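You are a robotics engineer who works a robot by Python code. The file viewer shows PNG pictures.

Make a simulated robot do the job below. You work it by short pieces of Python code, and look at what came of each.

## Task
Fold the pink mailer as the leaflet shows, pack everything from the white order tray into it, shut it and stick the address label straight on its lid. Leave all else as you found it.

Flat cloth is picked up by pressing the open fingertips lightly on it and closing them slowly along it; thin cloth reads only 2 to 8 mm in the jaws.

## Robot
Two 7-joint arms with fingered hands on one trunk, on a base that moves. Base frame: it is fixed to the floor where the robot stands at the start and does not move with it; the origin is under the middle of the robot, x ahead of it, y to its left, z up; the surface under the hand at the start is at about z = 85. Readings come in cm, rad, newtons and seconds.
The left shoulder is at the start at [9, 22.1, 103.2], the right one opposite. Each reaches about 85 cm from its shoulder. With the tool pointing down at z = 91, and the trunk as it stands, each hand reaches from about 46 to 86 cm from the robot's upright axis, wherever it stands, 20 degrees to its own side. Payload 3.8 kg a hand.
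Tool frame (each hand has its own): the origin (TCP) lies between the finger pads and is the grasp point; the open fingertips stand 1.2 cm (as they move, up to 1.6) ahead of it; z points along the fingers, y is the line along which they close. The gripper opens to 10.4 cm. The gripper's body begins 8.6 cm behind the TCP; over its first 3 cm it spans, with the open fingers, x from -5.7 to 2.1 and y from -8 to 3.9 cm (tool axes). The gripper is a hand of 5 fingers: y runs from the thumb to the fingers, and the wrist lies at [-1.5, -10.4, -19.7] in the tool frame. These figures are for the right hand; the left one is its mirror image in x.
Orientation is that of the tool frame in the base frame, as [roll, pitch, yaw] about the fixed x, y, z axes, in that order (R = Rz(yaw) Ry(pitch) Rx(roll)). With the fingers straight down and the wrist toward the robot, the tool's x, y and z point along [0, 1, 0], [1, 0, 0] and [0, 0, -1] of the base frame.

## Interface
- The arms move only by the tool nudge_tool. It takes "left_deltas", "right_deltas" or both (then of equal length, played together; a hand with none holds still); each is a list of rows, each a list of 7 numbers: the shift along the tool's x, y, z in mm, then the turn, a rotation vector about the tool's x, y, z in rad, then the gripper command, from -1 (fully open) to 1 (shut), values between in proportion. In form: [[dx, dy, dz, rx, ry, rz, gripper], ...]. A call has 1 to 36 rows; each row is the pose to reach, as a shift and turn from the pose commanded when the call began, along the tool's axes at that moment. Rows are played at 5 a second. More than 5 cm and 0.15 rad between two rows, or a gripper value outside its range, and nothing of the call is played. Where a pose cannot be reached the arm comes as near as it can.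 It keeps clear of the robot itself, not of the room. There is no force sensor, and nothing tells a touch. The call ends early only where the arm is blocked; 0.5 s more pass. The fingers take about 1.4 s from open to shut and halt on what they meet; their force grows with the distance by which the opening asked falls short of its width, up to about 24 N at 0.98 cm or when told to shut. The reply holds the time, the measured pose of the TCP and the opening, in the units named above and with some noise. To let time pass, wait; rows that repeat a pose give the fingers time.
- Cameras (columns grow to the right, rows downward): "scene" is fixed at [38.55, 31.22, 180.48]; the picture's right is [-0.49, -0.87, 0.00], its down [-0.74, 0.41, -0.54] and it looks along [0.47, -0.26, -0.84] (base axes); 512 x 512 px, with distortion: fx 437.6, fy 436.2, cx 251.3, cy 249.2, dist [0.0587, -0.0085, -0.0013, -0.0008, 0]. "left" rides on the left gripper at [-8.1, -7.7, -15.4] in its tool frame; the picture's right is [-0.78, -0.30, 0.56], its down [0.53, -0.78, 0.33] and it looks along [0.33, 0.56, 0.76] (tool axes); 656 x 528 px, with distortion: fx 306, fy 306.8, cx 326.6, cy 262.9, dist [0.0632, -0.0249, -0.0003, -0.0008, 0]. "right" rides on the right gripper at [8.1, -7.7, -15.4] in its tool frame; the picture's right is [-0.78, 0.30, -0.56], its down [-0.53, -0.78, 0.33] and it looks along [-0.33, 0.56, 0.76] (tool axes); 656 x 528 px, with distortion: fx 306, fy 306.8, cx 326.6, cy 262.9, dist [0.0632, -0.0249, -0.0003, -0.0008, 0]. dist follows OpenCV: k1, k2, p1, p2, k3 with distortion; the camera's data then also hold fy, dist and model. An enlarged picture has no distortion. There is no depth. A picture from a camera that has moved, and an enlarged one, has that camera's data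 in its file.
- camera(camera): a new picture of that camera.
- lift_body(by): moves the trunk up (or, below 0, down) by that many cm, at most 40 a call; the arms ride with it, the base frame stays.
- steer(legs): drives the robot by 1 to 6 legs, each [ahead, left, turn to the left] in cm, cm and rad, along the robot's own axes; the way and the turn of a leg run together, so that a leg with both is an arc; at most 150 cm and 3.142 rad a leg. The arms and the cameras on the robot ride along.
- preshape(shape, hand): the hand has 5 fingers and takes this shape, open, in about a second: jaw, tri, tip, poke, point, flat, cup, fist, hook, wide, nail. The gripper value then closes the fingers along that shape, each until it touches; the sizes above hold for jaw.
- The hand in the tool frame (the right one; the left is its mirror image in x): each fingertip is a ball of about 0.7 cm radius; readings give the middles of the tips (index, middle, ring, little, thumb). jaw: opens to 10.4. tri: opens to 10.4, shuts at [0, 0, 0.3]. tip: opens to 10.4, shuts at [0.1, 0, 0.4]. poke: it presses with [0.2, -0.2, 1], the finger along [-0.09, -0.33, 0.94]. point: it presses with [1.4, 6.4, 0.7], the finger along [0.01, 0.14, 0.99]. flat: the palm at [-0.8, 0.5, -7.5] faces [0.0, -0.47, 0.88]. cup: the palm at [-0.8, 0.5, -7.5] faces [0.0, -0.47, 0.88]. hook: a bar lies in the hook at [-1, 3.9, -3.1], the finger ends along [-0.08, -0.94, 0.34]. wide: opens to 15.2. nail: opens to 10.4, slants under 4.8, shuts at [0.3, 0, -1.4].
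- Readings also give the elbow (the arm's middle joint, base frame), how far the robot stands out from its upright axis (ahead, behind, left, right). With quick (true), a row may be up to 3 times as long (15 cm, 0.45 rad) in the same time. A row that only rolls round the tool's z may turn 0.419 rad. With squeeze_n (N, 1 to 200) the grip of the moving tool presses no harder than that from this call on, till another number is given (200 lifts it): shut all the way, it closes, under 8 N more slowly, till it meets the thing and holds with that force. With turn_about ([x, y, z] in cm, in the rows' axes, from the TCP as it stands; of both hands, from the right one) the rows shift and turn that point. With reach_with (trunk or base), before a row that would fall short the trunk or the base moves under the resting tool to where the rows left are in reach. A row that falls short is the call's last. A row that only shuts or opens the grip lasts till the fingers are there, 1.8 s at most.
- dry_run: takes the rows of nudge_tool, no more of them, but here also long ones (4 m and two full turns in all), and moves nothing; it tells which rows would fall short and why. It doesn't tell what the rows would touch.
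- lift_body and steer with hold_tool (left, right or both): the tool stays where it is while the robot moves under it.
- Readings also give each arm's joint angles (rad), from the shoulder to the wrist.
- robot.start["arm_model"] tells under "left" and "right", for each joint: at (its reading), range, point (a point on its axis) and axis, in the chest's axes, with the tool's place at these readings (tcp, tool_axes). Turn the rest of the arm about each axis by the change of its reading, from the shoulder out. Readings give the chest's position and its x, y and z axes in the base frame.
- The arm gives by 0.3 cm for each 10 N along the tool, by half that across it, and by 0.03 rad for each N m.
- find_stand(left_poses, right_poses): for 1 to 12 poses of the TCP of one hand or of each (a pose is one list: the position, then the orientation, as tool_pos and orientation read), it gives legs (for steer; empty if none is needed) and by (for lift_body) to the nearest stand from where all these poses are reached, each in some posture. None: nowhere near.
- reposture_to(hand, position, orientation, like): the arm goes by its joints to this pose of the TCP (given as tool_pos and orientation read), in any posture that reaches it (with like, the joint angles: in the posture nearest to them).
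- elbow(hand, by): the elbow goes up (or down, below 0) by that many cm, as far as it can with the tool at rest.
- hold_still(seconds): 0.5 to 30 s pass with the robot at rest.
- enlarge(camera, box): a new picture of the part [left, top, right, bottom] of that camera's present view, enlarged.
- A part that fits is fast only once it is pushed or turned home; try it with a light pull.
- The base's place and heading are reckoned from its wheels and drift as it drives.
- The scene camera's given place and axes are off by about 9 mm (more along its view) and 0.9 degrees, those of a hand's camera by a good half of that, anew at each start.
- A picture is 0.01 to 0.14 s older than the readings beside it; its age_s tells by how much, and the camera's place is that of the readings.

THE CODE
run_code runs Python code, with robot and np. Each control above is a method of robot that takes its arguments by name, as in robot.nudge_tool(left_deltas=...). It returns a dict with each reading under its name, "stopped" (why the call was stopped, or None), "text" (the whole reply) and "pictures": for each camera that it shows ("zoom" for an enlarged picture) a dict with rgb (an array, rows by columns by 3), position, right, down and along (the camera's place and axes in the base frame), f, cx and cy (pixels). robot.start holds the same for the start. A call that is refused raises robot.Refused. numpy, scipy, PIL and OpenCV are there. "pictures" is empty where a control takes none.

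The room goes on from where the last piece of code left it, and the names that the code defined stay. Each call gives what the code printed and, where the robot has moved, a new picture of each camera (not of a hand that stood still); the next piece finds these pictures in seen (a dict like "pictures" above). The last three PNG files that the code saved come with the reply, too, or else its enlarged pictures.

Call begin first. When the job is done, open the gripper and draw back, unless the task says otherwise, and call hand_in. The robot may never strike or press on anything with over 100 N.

Request:
begin()

```text
The code runs in /workdir/runs/start0.
time: 0.0
left_tool_pos: [49.91, 32.65, 104.11]
left_orientation: [3.141, -0.001, 1.572]
left_grip_width: 10.37
left_shape: jaw
left_fingertips: [[-0.59, 5.77, 0.24], [1.1, 5.89, 0.37], [2.76, 5.95, 0.03], [4.27, 5.7, -1.83], [-0.04, -5.86, 0.16]]
left_joint angles: [1.297, 0.976, -0.164, 2.002, 1.134, -2.009, 0.494]
left_elbow: [24.78, 45.97, 96.85]
right_tool_pos: [56.53, -8.92, 111.12]
right_orientation: [-3.141, 0.001, 1.571]
right_grip_width: 10.37
right_shape: jaw
right_fingertips: [[0.6, 5.79, 0.26], [-1.11, 5.91, 0.32], [-2.82, 5.93, 0.0], [-4.27, 5.76, -1.94], [-0.02, -5.87, 0.18]]
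right_joint angles: [2.084, 0.506, -1.023, 1.597, -1.946, 1.892, -2.213]
right_elbow: [34.73, -34.28, 110.72]
trunk travel left (down, up): [-12.5, 33.1]
robot x, y, heading: [0.11, -0.02, -0.002]
stands out: [64.1, 31.6, 53.9, 41.9]
chest position: [5.24, -0.05, 104.34]
chest axes: [[0.9592, 0.0, -0.2826], [0.0, 1.0, -0.0001], [0.2826, 0.0001, 0.9592]]
at 0 s; pictures: scene, right, left
```

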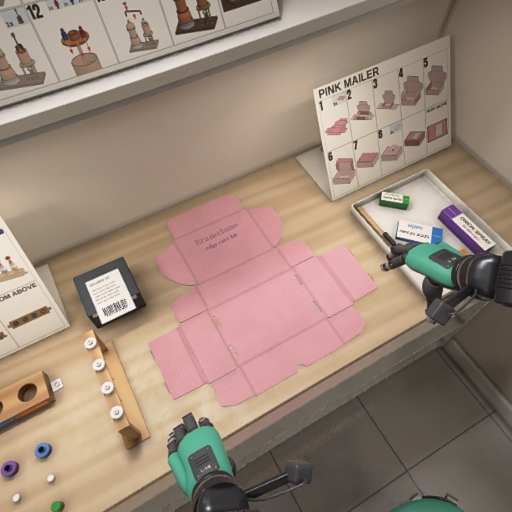

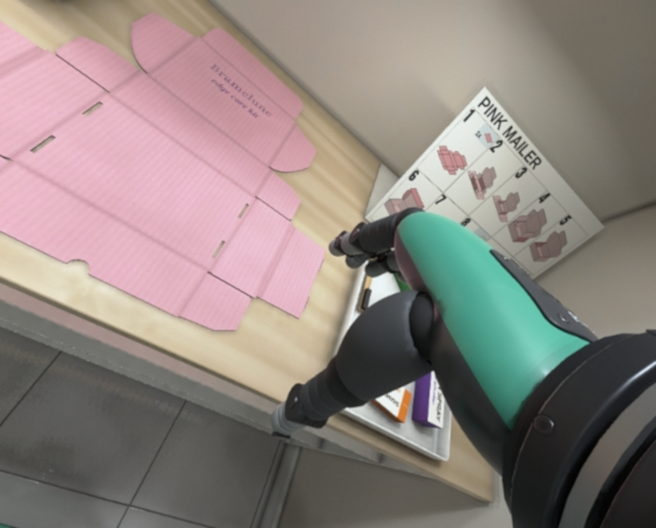

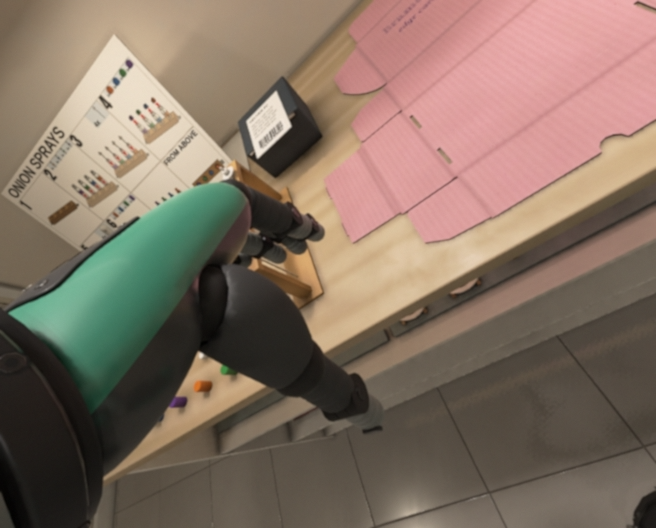

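```python
from PIL import Image
import cv2, json
def save(p,name):
    Image.fromarray(p['rgb']).save(name)
r=robot.enlarge(camera='scene',box=[305,30,465,200]); save(r['pictures']['zoom'],'a.png')
r=robot.enlarge(camera='scene',box=[340,160,512,332]); save(r['pictures']['zoom'],'b.png')
r=robot.enlarge(camera='scene',box=[135,175,385,425]); save(r['pictures']['zoom'],'c.png')
print(r['pictures']['zoom'].keys(), r['pictures']['zoom']['rgb'].shape)
print(robot.start.keys())
print(robot.start['arm_model'])
```

```text
dict_keys(['position', 'right', 'down', 'along', 'f', 'cx', 'cy', 'age_s', 'rgb']) (512, 512, 3)
dict_keys(['stopped', 'text', 'time', 'left_tool_pos', 'left_orientation', 'left_grip_width', 'left_shape', 'left_fingertips', 'left_joint angles', 'left_elbow', 'right_tool_pos', 'right_orientation', 'right_grip_width', 'right_shape', 'right_fingertips', 'right_joint angles', 'right_elbow', 'trunk travel left (down, up)', 'robot x, y, heading', 'stands out', 'chest position', 'chest axes', 'pictures', 'arm_model'])
{'left': {'at': [1.29678, 0.97477, -0.16371, 2.00207, 1.13534, -2.00922, 0.49358], 'range': [[-1.15192, 2.96706], [-0.40143, 2.56563], [-2.56563, 2.56563], [0.03491, 2.51327], [-2.86234, 2.86234], [-2.00713, 2.00713], [-3.00197, 3.00197]], 'point': [[3.96, 15.2, 0.02], [3.96, 22.1, 0.02], [8.69, 29.35, -1.31], [20.91, 46.0, -1.71], [24.26, 43.61, 8.39], [27.26, 34.04, 28.31], [31.68, 34.04, 25.03]], 'axis': [[0.0, -1.0, -0.0001], [0.2702, -0.0001, 0.9628], [-0.5404, -0.8276, 0.1516], [0.7421, -0.5538, -0.3776], [-0.1343, 0.4291, -0.8932], [-0.2823, -0.8806, -0.3806], [-0.803, -0.0002, 0.596]], 'slides': [False, False, False, False, False, False, False], 'tcp': [42.85, 32.54, 12.34], 'tool_axes': [[-0.0001, 1.0, 0.0002], [0.9592, 0.0, 0.2826], [0.2826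, 0.0002, -0.9592]]}, 'right': {'at': [2.08322, 0.50632, -1.02346, 1.59733, -1.94622, 1.89229, -2.2136], 'range': [[-1.15192, 2.96706], [-0.40143, 2.56563], [-2.56563, 2.56563], [0.03491, 2.51327], [-2.86234, 2.86234], [-2.00713, 2.00713], [-3.00197, 3.00197]], 'point': [[3.96, -15.21, 0.02], [3.96, -22.12, 0.02], [10.63, -26.37, 3.77], [26.52, -34.07, 14.49], [29.68, -27.48, 22.58], [31.58, -10.54, 36.96], [36.0, -10.54, 33.68]], 'axis': [[0.0, -1.0, -0.0001], [0.4906, 0.0001, -0.8714], [0.762, -0.485, 0.429], [-0.6389, -0.4551, 0.6202], [0.0853, 0.7594, 0.6451], [-0.477, 0.5995, -0.6427], [0.803, 0.0, -0.596]], 'slides': [False, False, False, False, False, False, False], 'tcp': [47.18, -9.04, 20.99], 'tool_axes': [[0.0, 1.0, 0.0], [0.9592, -0.0001, 0.2826], [0.2826, 0.0, -0.9592]]}}
at 0 s; pictures: a.png, b.png, c.png
```

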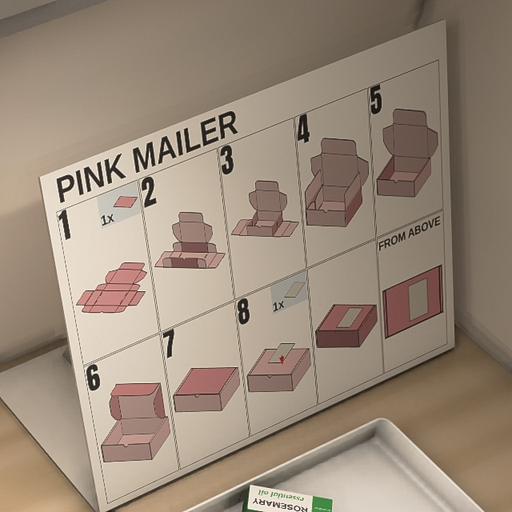

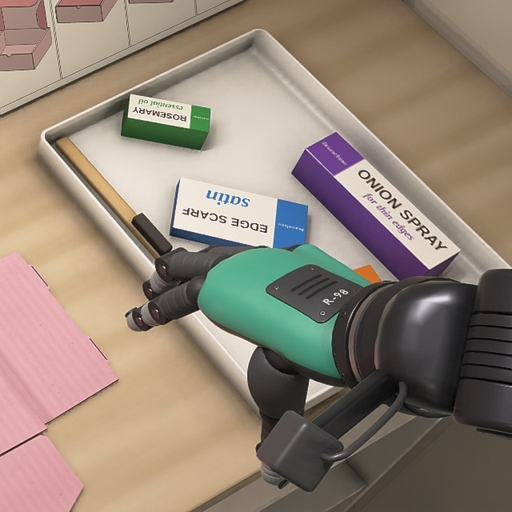

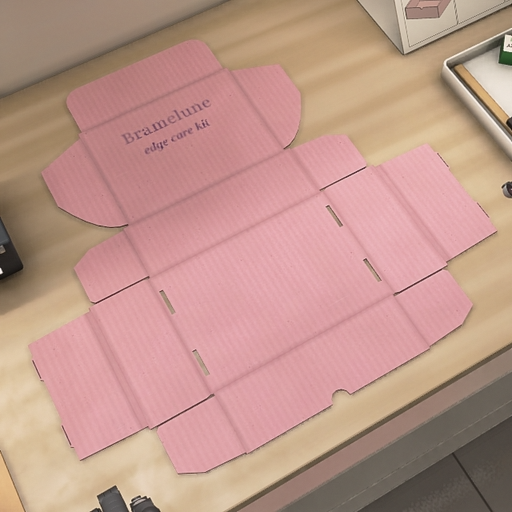

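```python
r=robot.enlarge(camera='scene',box=[318,75,403,160]); save(r['pictures']['zoom'],'a.png')
r=robot.enlarge(camera='scene',box=[378,45,463,130]); save(r['pictures']['zoom'],'b.png')
r=robot.enlarge(camera='scene',box=[325,115,410,200]); save(r['pictures']['zoom'],'c.png')
```

```text
at 0 s; pictures: a.png, b.png, c.png
```

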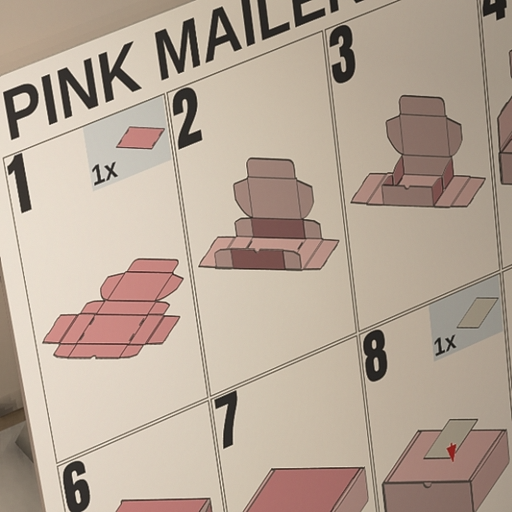

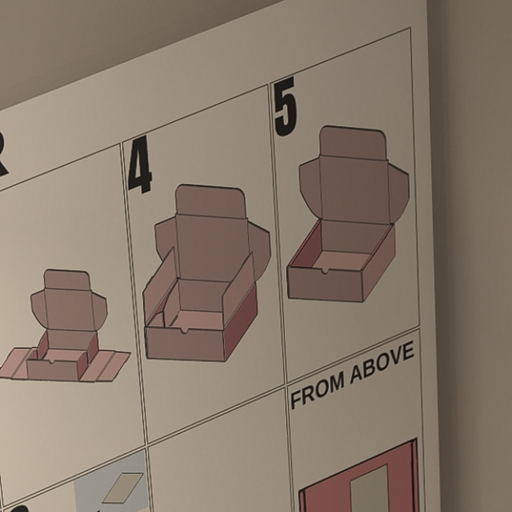

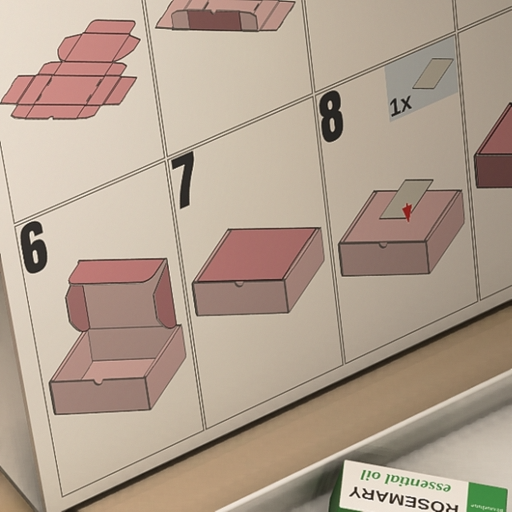

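```python
r=robot.enlarge(camera='scene',box=[375,90,460,175]); save(r['pictures']['zoom'],'a.png')
r=robot.enlarge(camera='scene',box=[65,245,160,340]); save(r['pictures']['zoom'],'b.png')
r=robot.enlarge(camera='left',box=[220,60,340,180]); save(r['pictures']['zoom'],'c.png')
```

```text
at 0 s; pictures: a.png, b.png, c.png
```

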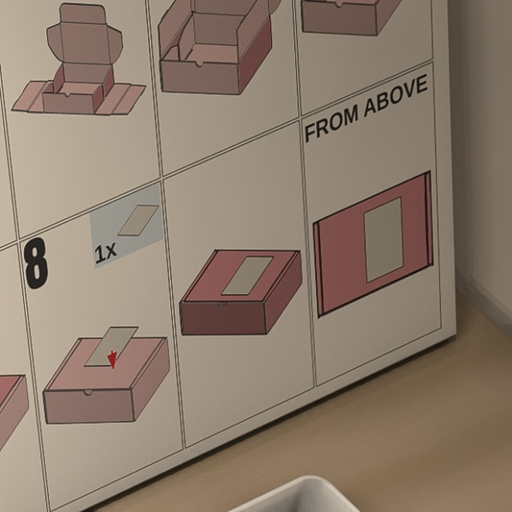

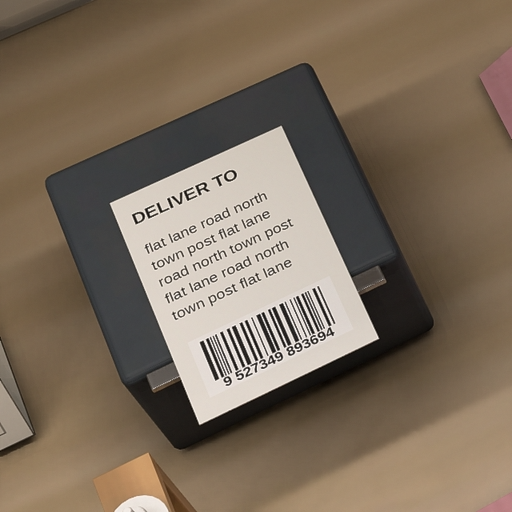

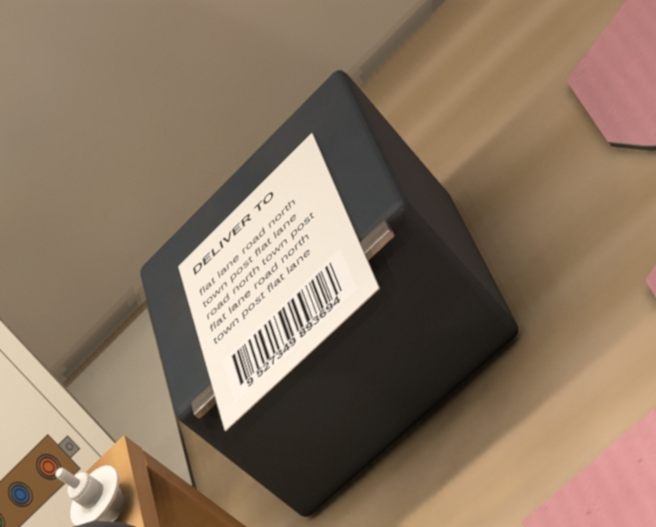

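```python
from scipy.spatial.transform import Rotation as Rot
import time
def ray(p,u,v):
    fx=p.get('fx',p['f']); fy=p.get('fy',p['f'])
    K=np.array([[fx,0,p['cx']],[0,fy,p['cy']],[0,0,1.]])
    d=np.array(p.get('dist',[0,0,0,0,0]),float)
    x,y=cv2.undistortPoints(np.array([[[u,v]]],float),K,d)[0,0]
    dr=np.array(p['right'])*x+np.array(p['down'])*y+np.array(p['along'])
    return np.array(p['position'],float),dr/np.linalg.norm(dr)
def onz(p,u,v,z):
    o,d=ray(p,u,v); return o+d*(z-o[2])/d[2]
def proj(p,P):
    P=np.atleast_2d(np.array(P,float))-np.array(p['position'])
    C=np.stack([P@np.array(p['right']),P@np.array(p['down']),P@np.array(p['along'])],1)
    fx=p.get('fx',p['f']); fy=p.get('fy',p['f'])
    K=np.array([[fx,0,p['cx']],[0,fy,p['cy']],[0,0,1.]])
    d=np.array(p.get('dist',[0,0,0,0,0]),float)
    return cv2.projectPoints(C,np.zeros(3),np.zeros(3),K,d)[0][:,0]
def tri(obs):
    A=np.zeros((3,3));b=np.zeros(3);rs=[]
    for p,u,v in obs:
        o,d=ray(p,u,v);M=np.eye(3)-np.outer(d,d);A+=M;b+=M@o;rs.append((o,M))
    X=np.linalg.solve(A,b)
    return X,[round(float(np.linalg.norm(M@(X-o))),2) for o,M in rs]
np.set_printoptions(precision=2,suppress=True,linewidth=160)
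S0=robot.start['pictures']
for k in S0: print(k,{a:b for a,b in S0[k].items() if a!='rgb'})
def ortho(p,x0,x1,y0,y1,z,s=15,grid=True):
    # top view: up=+x, left=+y
    xs=np.arange(x1,x0,-1/s); ys=np.arange(y1,y0,-1/s)
    X,Y=np.meshgrid(xs,ys,indexing='ij')
    P=np.stack([X.ravel(),Y.ravel(),np.full(X.size,z)],1)
    uv=proj(p,P).reshape(len(xs),len(ys),2).astype(np.float32)
    im=cv2.remap(p['rgb'],uv[...,0],uv[...,1],cv2.INTER_CUBIC)
    if grid:
        for x in range(int(np.ceil(x0/5)*5),int(x1)+1,5):
            r=int((x1-x)*s); cv2.line(im,(0,r),(12,r),(0,0,255),1); cv2.putText(im,str(x),(14,r+4),0,0.4,(0,0,255),1)
        for y in range(int(np.ceil(y0/5)*5),int(y1)+1,5):
            c=int((y1-y)*s); cv2.line(im,(c,0),(c,12),(0,0,255),1); cv2.putText(im,str(y),(c-8,24),0,0.4,(0,0,255),1)
        for x in range(int(np.ceil(x0/5)*5),int(x1)+1,5):
            for y in range(int(np.ceil(y0/5)*5),int(y1)+1,5):
                cv2.circle(im,(int((y1-y)*s),int((x1-x)*s)),1,(0,0,255),-1)
    return im
Z0=robot.enlarge(camera='scene',box=[135,175,385,425])['pictures']['zoom']
Image.fromarray(ortho(Z0,50,105,-25,35,85,16)).save('a.png')
Image.fromarray(ortho(S0['right'],50,105,-25,35,85,16)).save('b.png')
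Image.fromarray(ortho(S0['left'],50,105,-25,35,85,16)).save('c.png')
```

```text
scene {'position': array([ 38.55,  31.22, 180.48]), 'right': array([-0.49, -0.87,  0.  ]), 'down': array([-0.74,  0.41, -0.54]), 'along': array([ 0.47, -0.26, -0.84]), 'f': 437.6, 'cx': 251.3, 'cy': 249.2, 'fy': 436.2, 'dist': array([ 0.06, -0.01, -0.  , -0.  ,  0.  ]), 'model': 'radial', 'age_s': 0.03}
right {'position': array([ 48.67,  -0.93, 126.44]), 'right': array([ 0.3 , -0.78,  0.56]), 'down': array([-0.78, -0.53, -0.33]), 'along': array([ 0.56, -0.33, -0.76]), 'f': 306.0, 'cx': 326.6, 'cy': 262.9, 'fy': 306.8, 'dist': array([ 0.06, -0.02, -0.  , -0.  ,  0.  ]), 'model': 'radial', 'age_s': 0.041}
left {'position': array([ 42.  ,  24.39, 119.32]), 'right': array([-0.29, -0.78, -0.56]), 'down': array([-0.78,  0.53, -0.33]), 'along': array([ 0.56,  0.33, -0.76]), 'f': 306.0, 'cx': 326.6, 'cy': 262.9, 'fy': 306.8, 'dist': array([ 0.06, -0.02, -0.  , -0.  ,  0.  ]), 'model': 'radial', 'age_s': 0.022}
at 0 s; pictures: a.png, b.png, c.png
```

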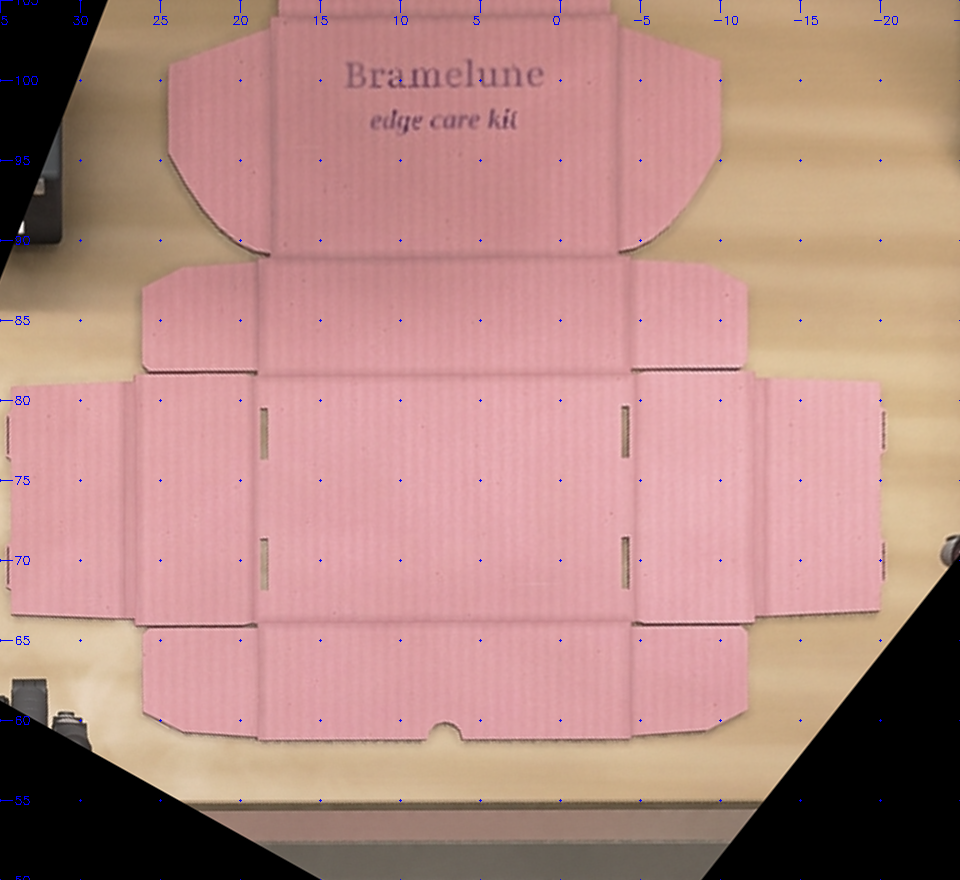

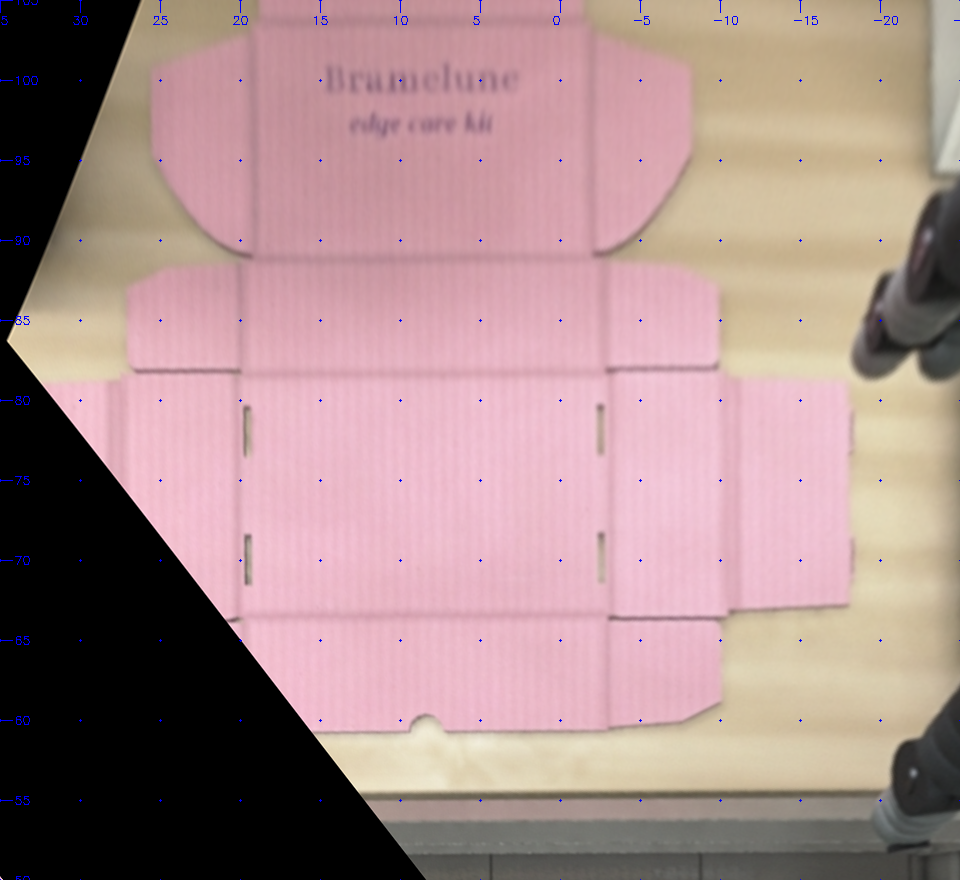

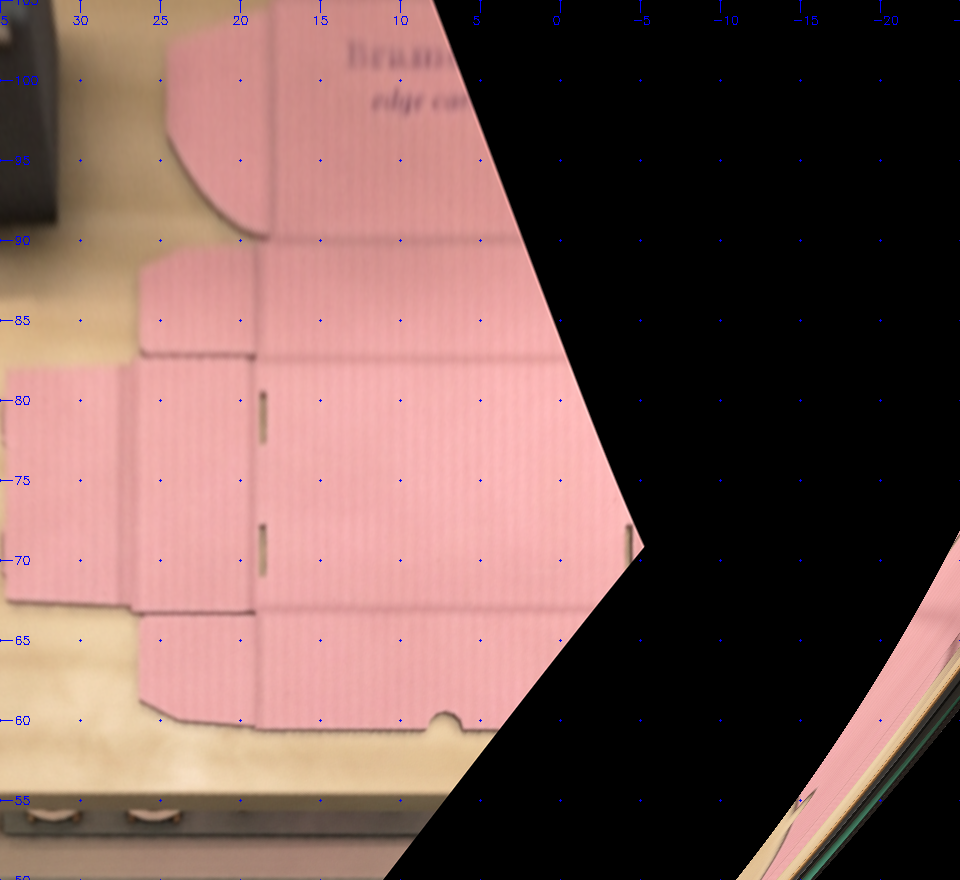

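```python
def Rof(o): return Rot.from_euler('xyz',o).as_matrix()
def Rz(a): return Rot.from_euler('z',a,degrees=True).as_matrix()
def Ry(a): return Rot.from_euler('y',a,degrees=True).as_matrix()
def Rx(a): return Rot.from_euler('x',a,degrees=True).as_matrix()
RD=np.array([[0,1,0],[1,0,0],[0,0,-1.]]).T
ST={'last':robot.start}
CMD={}
GRIP={'left':-1,'right':-1}
def meas(h,r=None):
    r=r or ST['last']; return np.array(r[h+'_tool_pos'],float),Rof(r[h+'_orientation'])
def sync(h=None):
    for k in ([h] if h else ['left','right']): CMD[k]=meas(k)
sync()
def upd(r):
    if 'left_tool_pos' in r or 'right_tool_pos' in r:
        d=dict(ST['last']); d.update(r); ST['last']=d
    return r
def slerp(R0,R1,t):
    return R0@Rot.from_rotvec(Rot.from_matrix(R0.T@R1).as_rotvec()*t).as_matrix()
def nsteps(a,b,step,rstep):
    return max(1,int(np.ceil(max(np.linalg.norm(b[0]-a[0])/step,Rot.from_matrix(a[1].T@b[1]).magnitude()/rstep)-1e-6)))
def norm_way(h,way):
    out=[];p,R=CMD[h];g=GRIP[h]
    for w in way:
        if w[0] is not None: p=np.array(w[0],float)
        if len(w)>1 and w[1] is not None: R=np.array(w[1])
        if len(w)>2 and w[2] is not None: g=w[2]
        out.append((p,R,g))
    return out
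def rows_of(h,seq):
    p0,R0=CMD[h]
    return [list(map(float,np.r_[R0.T@(p-p0)*10,Rot.from_matrix(R0.T@R).as_rotvec(),np.clip(g,-1,1)])) for p,R,g in seq]
def go(left=None,right=None,step=3.0,rstep=0.13,quiet=False,**kw):
    ways={h:norm_way(h,w) for h,w in (('left',left),('right',right)) if w is not None}
    n=max(len(w) for w in ways.values())
    for h in ways: ways[h]+= [ways[h][-1]]*(n-len(ways[h]))
    seq={h:[] for h in ways}; prev={h:(CMD[h][0],CMD[h][1],GRIP[h]) for h in ways}
    for i in range(n):
        k=max(nsteps(prev[h],ways[h][i],step,rstep) for h in ways)
        for h in ways:
            a,b=prev[h],ways[h][i]
            for j in range(1,k+1):
                t=j/k; seq[h].append((a[0]+(b[0]-a[0])*t,slerp(a[1],b[1],t),a[2]+(b[2]-a[2])*t))
            prev[h]=b
    N=len(next(iter(seq.values()))); i=0; ok=True
    while i<N:
        m=36
        for h in seq:
            for j in range(i,min(N,i+36)):
                if Rot.from_matrix(CMD[h][1].T@seq[h][j][1]).magnitude()>2.0: m=min(m,max(1,j-i)); break
        r=upd(robot.nudge_tool(**{h+'_deltas':rows_of(h,seq[h][i:i+m]) for h in seq},**kw))
        for h in seq:
            e=seq[h][i:i+m][-1]; CMD[h]=(e[0],e[1]); GRIP[h]=e[2]
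        i+=m
        if r['stopped']:
            print('STOPPED:',r['stopped']); 
            for h in seq: sync(h)
            ok=False; break
    ST['r']=r
    if not quiet or not ok:
        for h in seq: stat(h)
    return ok
def stat(h):
    p,R=meas(h); L=ST['last']
    print(h,'pos',p,'err',p-CMD[h][0],'rot err %.3f'%Rot.from_matrix(R.T@CMD[h][1]).magnitude(),'w',L[h+'_grip_width'],'q',np.array(L[h+'_joint angles']),'t',L['time'])
def dry(h,way):
    r=robot.dry_run(**{h+'_deltas':rows_of(h,norm_way(h,way))}); return r['text']
r=upd(robot.lift_body(by=15)); print(r['text']); sync()
print(dry('right',[([70,-5,110],RD)]))
```

```text
time: 2.4
left_tool_pos: [49.85, 32.54, 118.85]
left_orientation: [-3.139, 0.001, 1.568]
left_grip_width: 10.37
left_shape: jaw
left_fingertips: [[-0.59, 5.77, 0.24], [1.1, 5.89, 0.37], [2.76, 5.95, 0.03], [4.27, 5.7, -1.83], [-0.04, -5.86, 0.16]]
left_joint angles: [1.148, 0.901, -0.284, 1.847, 1.018, -1.913, 0.417]
left_elbow: [21.48, 44.12, 113.37]
right_tool_pos: [56.59, -9.06, 126.02]
right_orientation: [3.141, 0.001, 1.573]
right_grip_width: 10.37
right_shape: jaw
right_fingertips: [[0.6, 5.79, 0.26], [-1.11, 5.91, 0.32], [-2.82, 5.93, 0.0], [-4.27, 5.76, -1.94], [-0.02, -5.87, 0.18]]
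right_joint angles: [1.986, 0.496, -1.255, 1.417, -1.874, 1.677, -2.281]
right_elbow: [28.72, -33.38, 129.61]
trunk travel left (down, up): [-27.5, 18.1]
robot x, y, heading: [0.11, -0.02, -0.002]
stands out: [64.2, 31.6, 52.3, 41.1]
chest position: [-0.36, -0.08, 120.19]
chest axes: [[0.996, 0.0, -0.0895], [0.0, 1.0, -0.0001], [0.0895, 0.0001, 0.996]]
every row is in reach
right fingertips at the last pose, as now bent (base frame): [[75.6, -4.4, 109.8], [75.7, -6.1, 109.7], [75.7, -7.8, 110.1], [75.5, -9.3, 112.0], [63.9, -5.0, 109.9]]
at 2 s; pictures: scene, right, left
```

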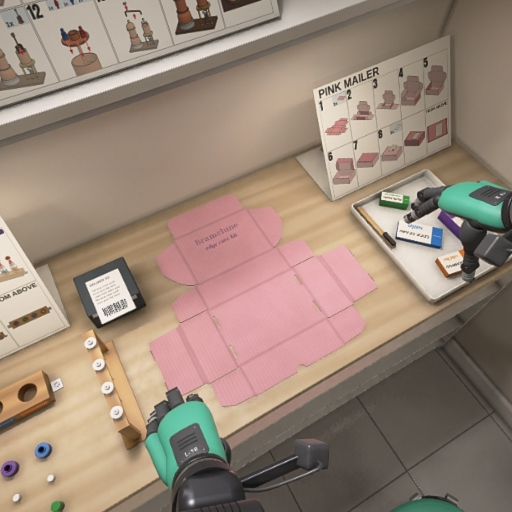

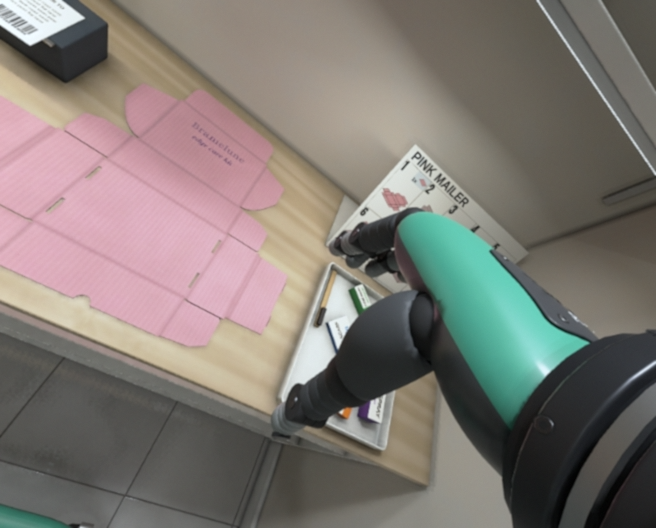

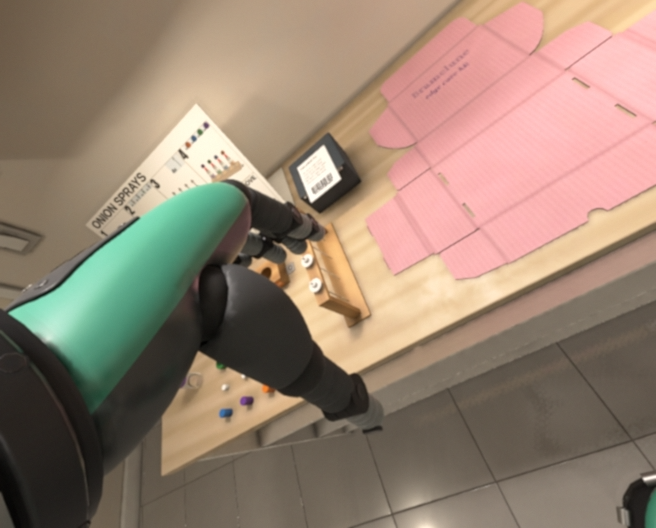

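```python
VIEWS=[]
def grab(c):
    r=upd(robot.camera(camera=c)); p=r['pictures'][c]; p['cam']=c
    if c!='scene': p['tool']=meas(c)
    return p
r=robot.camera(camera='right'); print(r['text']); print({k:(v.tolist() if hasattr(v,'tolist') else v) for k,v in r['pictures']['right'].items() if k!='rgb'})
for c in ['left','right']:
    p=S0[c]; p['cam']=c; p['tool']=meas(c,robot.start); VIEWS.append(p)
    VIEWS.append(grab(c))
poses_r=[([62,-14,112],RD),([60,-22,108],Rz(35)@RD),([62,-5,112],Ry(15)@RD),([60,-25,105],Rz(50)@Ry(-10)@RD)]
for p,R in poses_r: print(dry('right',[(p,R)]).split('\n')[0])
M=np.diag([1,-1,1.]); MX=np.diag([-1,1,1.])
def mirR(R): return M@R@MX
poses_l=[(np.array([p[0],15-p[1]-5,p[2]+3]),mirR(R)) for p,R in poses_r]
for p,R in poses_l: print(dry('left',[(p,R)]).split('\n')[0])
```

```text
taken
{'position': [48.66, -0.84, 141.24], 'right': [0.2957, -0.7756, 0.5576], 'down': [-0.7762, -0.5354, -0.3332], 'along': [0.557, -0.3342, -0.7603], 'f': 306.0, 'cx': 326.6, 'cy': 262.9, 'fy': 306.8, 'dist': [0.0632, -0.0249, -0.0003, -0.0008, 0.0], 'model': 'radial', 'age_s': 0.017}
every row is in reach
right hand would fall short: row 1 (row 1: joint 7 at its end (1 is at the shoulder); short by 3.6 cm and 0.087 rad; another posture of the arm reaches the last pose; with reach_with the robot looks for a place from which the rows are in reach)
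every row is in reach
right hand would fall short: row 1 (row 1: joint 7 at its end (1 is at the shoulder); short by 9.6 cm and 0.332 rad; another posture of the arm reaches the last pose; with reach_with the robot looks for a place from which the rows are in reach)
every row is in reach
every row is in reach
every row is in reach
every row is in reach
at 2 s; pictures: scene
```

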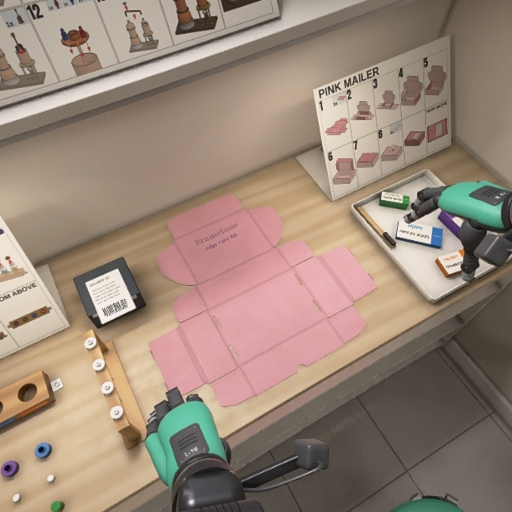

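```python
from scipy.optimize import least_squares
AM=robot.start['arm_model']
def chest(): 
    L=ST['last']; return np.array(L['chest position'],float),np.array(L['chest axes'],float).T
def fk(h,q,ch=None,full=False):
    m=AM[h]; R=np.eye(3); t=np.zeros(3); pts=[]
    for i in range(7):
        a=np.array(m['axis'][i]); a=a/np.linalg.norm(a); p=np.array(m['point'][i])
        pts.append(R@p+t)
        Ri=Rot.from_rotvec(a*(q[i]-m['at'][i])).as_matrix()
        t=t+R@(p-Ri@p); R=R@Ri
    P=R@np.array(m['tcp'])+t; RR=R@np.array(m['tool_axes']).T
    cp,cR=ch or chest()
    if full: return cR@P+cp,cR@RR,np.array(pts)@cR.T+cp
    return cR@P+cp,cR@RR
for h in ['left','right']:
    print(fk(h,ST['last'][h+'_joint angles'],full=True),meas(h)[0])
def ik(h,p,R,q0,ch=None,wm=0.3):
    rg=np.array(AM[h]['range']); mid=rg.mean(1); hw=(rg[:,1]-rg[:,0])/2
    def f(q):
        P,RR=fk(h,q,ch)
        return np.r_[(P-p),30*Rot.from_matrix(RR.T@R).as_rotvec(),wm*((q-mid)/hw)**3]
    s=least_squares(f,np.clip(q0,rg[:,0]+1e-3,rg[:,1]-1e-3),bounds=(rg[:,0],rg[:,1]),max_nfev=60)
    return s.x,np.linalg.norm(s.fun[:6]),np.min(np.minimum(s.x-rg[:,0],rg[:,1]-s.x))
def iks(h,p,R,n=12,ch=None):
    rg=np.array(AM[h]['range']); out=[]; rs=np.random.RandomState(0)
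    for i in range(n):
        q,e,mg=ik(h,np.array(p,float),R,rs.uniform(rg[:,0],rg[:,1])*0.7+0.3*rg.mean(1),ch)
        if e<0.3 and not any(np.abs(q-o[0]).max()<0.3 for o in out): out.append((q,mg,fk(h,q,ch,True)[2][3]))
    return sorted(out,key=lambda o:-o[1])
for h,p in (('right',[60,-15,100]),('left',[60,15,100])):
    for o in iks(h,p,RD): print(h,o)
```

```text
(array([ 49.82,  32.49, 118.81]), array([[-0.,  1., -0.],
       [ 1.,  0., -0.],
       [-0., -0., -1.]]), array([[  3.59,  15.12, 119.85],
       [  3.59,  22.02, 119.85],
       [  8.32,  28.89, 117.19],
       [ 21.34,  44.4 , 113.12],
       [ 28.55,  42.5 , 121.08],
       [ 39.46,  34.  , 138.58],
       [ 42.76,  34.  , 134.17]])) [ 49.85  32.54 118.85]
(array([ 56.51,  -9.15, 125.94]), array([[-0.,  1.,  0.],
       [ 1.,  0.,  0.],
       [ 0.,  0., -1.]]), array([[  3.59, -15.29, 119.86],
       [  3.59, -22.2 , 119.86],
       [ 10.88, -26.37, 122.32],
       [ 28.89, -33.62, 129.38],
       [ 35.93, -27.49, 135.01],
       [ 46.02, -10.68, 145.64],
       [ 49.34, -10.68, 141.25]])) [ 56.59  -9.06 126.02]
right (array([ 1.76,  0.76, -1.7 ,  1.66, -2.05,  1.13, -2.1 ]), np.float64(0.8119218809363891), array([ 26.73, -40.15, 121.77]))
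right (array([ 1.39,  0.73, -1.23,  1.66,  0.89, -1.33,  0.9 ]), np.float64(0.6777357433876994), array([ 26.63, -39.57, 114.55]))
right (array([ 0.96,  0.45, -0.61,  1.66,  0.5 , -1.59,  0.59]), np.float64(0.41927854125422614), array([ 25.85, -33.47, 104.42]))
right (array([-1.  ,  2.51,  0.93,  1.66,  1.32, -0.86,  1.16]), np.float64(0.06052390823759346), array([ 26.43, -37.64, 129.9 ]))
right (array([-0.98,  2.52,  0.9 ,  1.66, -1.81,  0.84, -1.98]), np.float64(0.05057557016547731), array([ 26.41, -37.42, 130.28]))
right (array([ 0.78, -0.38,  0.15,  1.66,  2.76,  1.64,  2.97]), np.float64(0.02568663705017199), array([ 23.17, -11.91, 100.57]))
left (array([ 1.76,  0.76, -1.7 ,  1.66, -2.05,  1.12, -2.11]), np.float64(0.8119455810933278), array([ 26.65,  40.08, 121.74]))
left (array([ 1.38,  0.73, -1.21,  1.66,  0.88, -1.33,  0.89]), np.float64(0.6722332528786854), array([ 26.55,  39.43, 114.28]))
left (array([ 0.93,  0.41, -0.55,  1.66,  0.45, -1.61,  0.54]), np.float64(0.39721273208076946), array([ 25.66,  32.27, 103.44]))
left (array([-0.99,  2.5 ,  0.92,  1.66,  1.32, -0.85,  1.16]), np.float64(0.06359157608866983), array([ 26.36,  37.55, 129.92]))
left (array([-0.98,  2.51,  0.9 ,  1.66, -1.81,  0.84, -1.98]), np.float64(0.0535473649131033), array([ 26.34,  37.34, 130.3 ]))
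left (array([ 0.78, -0.38,  0.16,  1.66,  2.76,  1.64,  2.96]), np.float64(0.026295678082967622), array([ 23.19,  11.75, 100.57]))
at 2 s; pictures: none, as the robot has not moved
```

```python
def eul(R): return list(map(float,Rot.from_matrix(R).as_euler('xyz')))
def repost(h,p,R,like=None):
    kw={} if like is None else {'like':list(map(float,like))}
    r=upd(robot.reposture_to(hand=h,position=list(map(float,p)),orientation=eul(R),**kw))
    if r['stopped']: print('STOPPED',r['stopped']); sync(h)
    else: CMD[h]=(np.array(p,float),R)
    stat(h)
repost('right',[56,-18,116],RD,[1.39,0.73,-1.23,1.66,0.89,-1.4,0.9])
VIEWS.append(grab('right'))
for p,R in poses_r:
    if go(right=[(p,R)],step=4): 
        robot.hold_still(seconds=0.5); upd(robot.hold_still(seconds=0.5)); VIEWS.append(grab('right'))
go(right=[([56,-22,116],RD)],step=4)
for p,R in poses_l:
    if go(left=[(p+[0,5,0],R)],step=4):
        upd(robot.hold_still(seconds=0.5)); VIEWS.append(grab('left'))
def sheet(ps,name,cols=3,sc=0.6):
    ims=[cv2.resize(p['rgb'] if isinstance(p,dict) else p,None,fx=sc,fy=sc,interpolation=cv2.INTER_AREA) for p in ps]
    H=max(i.shape[0] for i in ims);W=max(i.shape[1] for i in ims)
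    rows=(len(ims)+cols-1)//cols; S=np.zeros((rows*H,cols*W,3),np.uint8)
    for k,i in enumerate(ims): S[k//cols*H:k//cols*H+i.shape[0],k%cols*W:k%cols*W+i.shape[1]]=i
    Image.fromarray(S).save(name)
sheet(VIEWS[4:],'a.png',3,0.5)
```

```text
right pos [ 55.95 -18.   116.  ] err [-0.05  0.    0.  ] rot err 0.002 w 10.37 q [ 1.63  0.8  -1.07  1.73  1.12 -1.62  0.8 ] t 7.8
right pos [ 61.97 -14.01 112.06] err [-0.03 -0.01  0.06] rot err 0.002 w 10.37 q [ 1.6   0.6  -1.14  1.48  1.01 -1.51  0.77] t 9.0
right pos [ 59.99 -21.98 107.87] err [-0.01  0.02 -0.13] rot err 0.001 w 10.37 q [ 1.42  0.86 -1.    1.48  1.41 -1.29 -0.07] t 11.5
right pos [ 61.73  -5.01 112.07] err [-0.27 -0.01  0.07] rot err 0.004 w 10.37 q [ 1.72  0.21 -1.19  1.    1.13 -1.65  0.7 ] t 14.2
right pos [ 60.06 -24.94 105.02] err [0.06 0.06 0.02] rot err 0.006 w 10.37 q [ 1.25  0.95 -0.89  1.41  1.7  -1.14 -0.56] t 17.3
right pos [ 55.93 -22.04 115.92] err [-0.07 -0.04 -0.08] rot err 0.006 w 10.37 q [ 1.59  0.89 -1.03  1.74  1.14 -1.6   0.73] t 20.2
left pos [ 62.    29.01 115.22] err [0.   0.01 0.22] rot err 0.004 w 10.37 q [ 1.33  0.66 -0.56  1.42  0.82 -1.68  0.33] t 21.7
left pos [ 60.02  36.91 111.31] err [ 0.02 -0.09  0.31] rot err 0.006 w 10.37 q [ 1.24  0.79 -0.4   1.2   1.22 -1.62 -0.49] t 23.7
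left pos [ 61.98  20.18 115.18] err [-0.02  0.18  0.18] rot err 0.009 w 10.37 q [ 1.53  0.39 -0.7   1.1   0.82 -1.85  0.39] t 25.9
left pos [ 60.19  39.9  108.08] err [ 0.19 -0.1   0.08] rot err 0.009 w 10.37 q [ 1.16  0.79 -0.28  1.    1.41 -1.59 -0.93] t 28.5
at 29 s; pictures: scene, right, left, a.png
```

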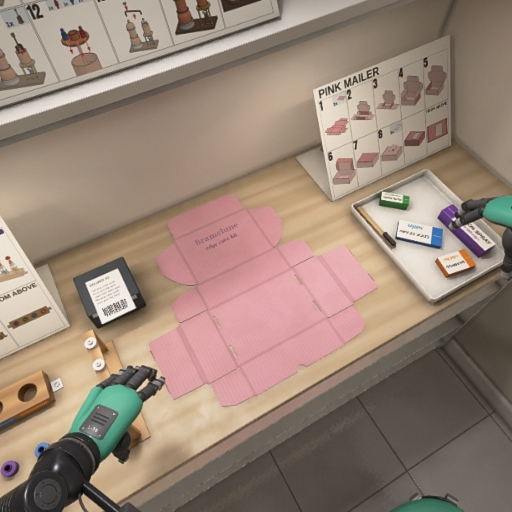

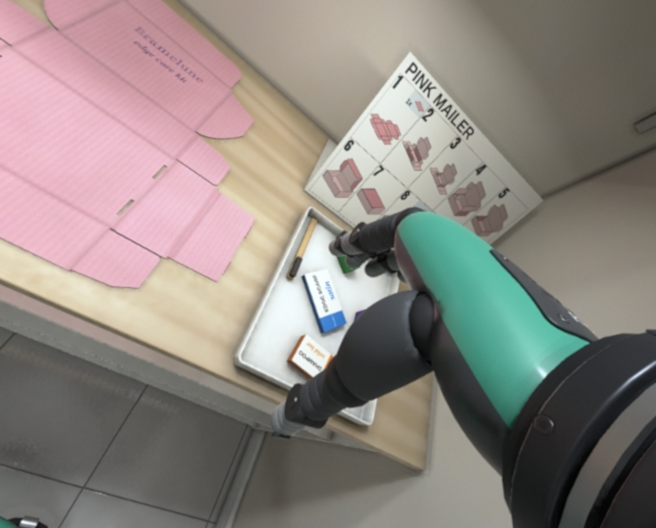

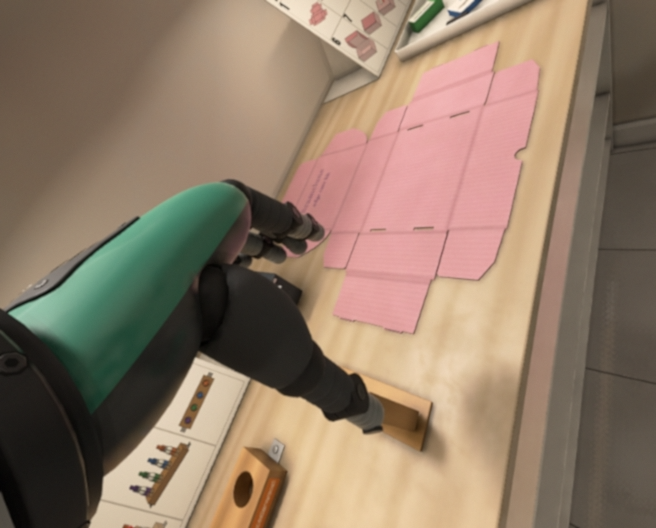

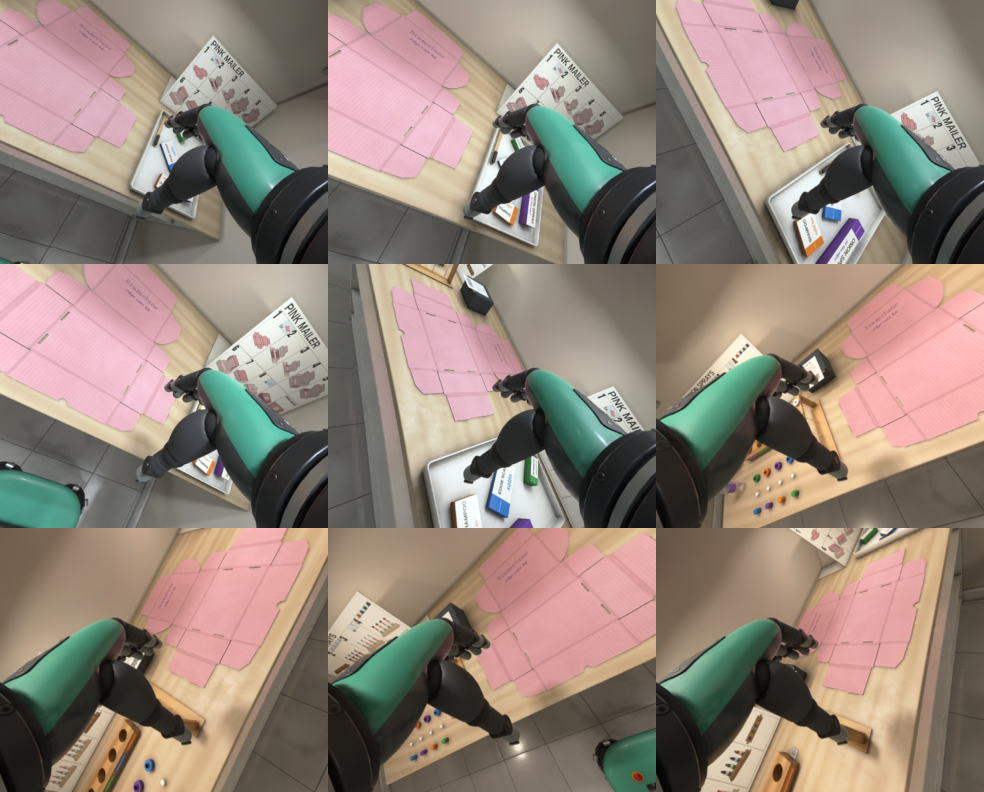

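```python
Z0['cam']='scene'; S0['scene']['cam']='scene'
Z1=robot.enlarge(camera='scene',box=[140,185,380,425])['pictures']['zoom']; Z1['cam']='scene'
CAL={c:np.zeros(6) for c in ('left','right','scene')}
def cor(p,cal=None):
    c=(cal or CAL)[p['cam']]; q=dict(p)
    A=np.array([p['right'],p['down'],p['along']],float).T
    if p['cam']=='scene':
        B=Rot.from_rotvec(c[3:]).as_matrix()@A; q['position']=np.array(p['position'])+c[:3]
    else:
        T=p['tool'][1]
        B=Rot.from_rotvec(T@c[3:]).as_matrix()@A; q['position']=np.array(p['position'])+T@c[:3]
    q['right'],q['down'],q['along']=B.T
    return q
def pink(im):
    f=im.astype(np.float32)+1; return (f[...,0]+f[...,2]*1.2-2.2*f[...,1])/f.sum(2)
feat=[(79.5,18.5),(76.3,18.5),(71.3,18.5),(68.2,18.5),(79.6,-4.1),(76.4,-4.1),(71.4,-4.1),(68.2,-4.1),(59.5,7.2),(66.6,34.3),(81,34.3),(66.8,-20),(81.2,-20),(60.5,26),(60.7,-11.7),(87.2,26),(87.2,-11.7),(89.1,18.5),(89.2,-4.0),(101,24.5),(101.2,-10),(103.3,18),(103.4,-3.5),(66,26.3),(66,-12),(81.6,26.3),(81.8,-12)]
s=12;x0,x1,y0,y1=50,115,-28,42
def match(zt=85.15,sr=2.0):
    ref=pink(ortho(cor(Z1),x0,x1,y0,y1,zt,s,False)); obs=[]
    for vi,p in enumerate(VIEWS):
        pc=cor(p); o=ortho(pc,x0,x1,y0,y1,zt,s,False); im=pink(o)
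        for fi,(x,y) in enumerate(FE):
            r,c=int(round((x1-x)*s)),int(round((y1-y)*s)); w=20; m=int(sr*s)
            T=cv2.GaussianBlur(ref,(0,0),1.5)[r-w:r+w+1,c-w:c+w+1]; I=im[r-w-m:r+w+m+1,c-w-m:c+w+m+1]
            if o[r-w-4:r+w+5,c-w-4:c+w+5].max(2).min()<50: continue
            res=cv2.matchTemplate(I,T,cv2.TM_CCOEFF_NORMED); _,mv,_,(cx,cy)=cv2.minMaxLoc(res)
            if mv<0.85 or min(cx,cy)==0 or max(cx,cy)==2*m: continue
            dx=(res[cy,cx-1]-res[cy,cx+1])/(2*(res[cy,cx-1]-2*mv+res[cy,cx+1])); dy=(res[cy-1,cx]-res[cy+1,cx])/(2*(res[cy-1,cx]-2*mv+res[cy+1,cx]))
            P=[x1-(r+cy-m+dy)/s,y1-(c+cx-m+dx)/s,zt]
            obs.append((vi,fi,proj(pc,P)[0]))
    so=[proj(cor(Z1),[x1-round((x1-x)*s)/s,y1-round((y1-y)*s)/s,zt])[0] for x,y in FE]
    return obs,so
FE=feat
obs,so=match(85.0); print(len(obs),[sum(o[0]==i for o in obs) for i in range(len(VIEWS))])
def ba(obs,so):
    nf=len(FE); nv=len(VIEWS)
    def f(v):
        cal={'left':v[0:6],'right':v[6:12],'scene':v[12:18]}; z=v[18]; P=np.c_[v[19:19+2*nf].reshape(nf,2),np.full(nf,z)]
        dv=v[19+2*nf:].reshape(nv,6)
        res=[]
        for vi,p in enumerate(VIEWS):
            c2={p['cam']:cal[p['cam']]+dv[vi]}
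            oo=[o for o in obs if o[0]==vi]
            if oo: res.append(((proj(cor(p,c2),P[[o[1] for o in oo]])-np.array([o[2] for o in oo]))/0.5).ravel())
        res.append(((proj(cor(Z1,cal),P)-np.array(so))/0.6).ravel())
        for c,sg in (('left',0.5),('right',0.5),('scene',1.0)): res.append(cal[c][:3]/(0.7*sg)); res.append(cal[c][3:]/(0.012*sg))
        res.append((dv[:,:3]/0.04).ravel()); res.append((dv[:,3:]/0.0012).ravel())
        return np.concatenate(res)
    v0=np.r_[CAL['left'],CAL['right'],CAL['scene'],85,np.array(FE).ravel(),np.zeros(nv*6)]
    sol=least_squares(f,v0,loss='soft_l1',x_scale='jac')
    v=sol.x; print('rms',np.sqrt(np.mean(sol.fun**2)),'z',v[18])
    return v
v=ba(obs,so)
for i,c in enumerate(('left','right','scene')): CAL[c]=v[6*i:6*i+6]; print(c,v[6*i:6*i+3],np.degrees(v[6*i+3:6*i+6]))
FE=[tuple(a) for a in v[19:19+2*len(FE)].reshape(-1,2)]
obs,so=match(v[18],0.8); print(len(obs)); v=ba(obs,so)
for i,c in enumerate(('left','right','scene')): CAL[c]=v[6*i:6*i+6]; print(c,v[6*i:6*i+3],np.degrees(v[6*i+3:6*i+6]))
ZB=v[18]
Image.fromarray(ortho(cor(Z1),52,113,-25,40,ZB,15)).save('a.png')
```

```text
253 [13, 21, 22, 22, 17, 16, 23, 19, 19, 17, 24, 20, 20]
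rms 0.4303465324007113 z 84.95151602649439
left [ 0.46 -0.17  0.86] [-0.03  0.19 -0.8 ]
right [ 0.12 -0.23 -0.55] [ 0.14 -0.12 -0.29]
scene [ 0.32 -0.04 -0.57] [0.54 0.11 0.57]
252
rms 0.4282748164332575 z 84.95244759126219
left [ 0.46 -0.19  0.87] [-0.05  0.2  -0.81]
right [ 0.11 -0.23 -0.56] [ 0.14 -0.11 -0.29]
scene [ 0.28 -0.04 -0.56] [0.55 0.09 0.57]
at 29 s; pictures: a.png
```

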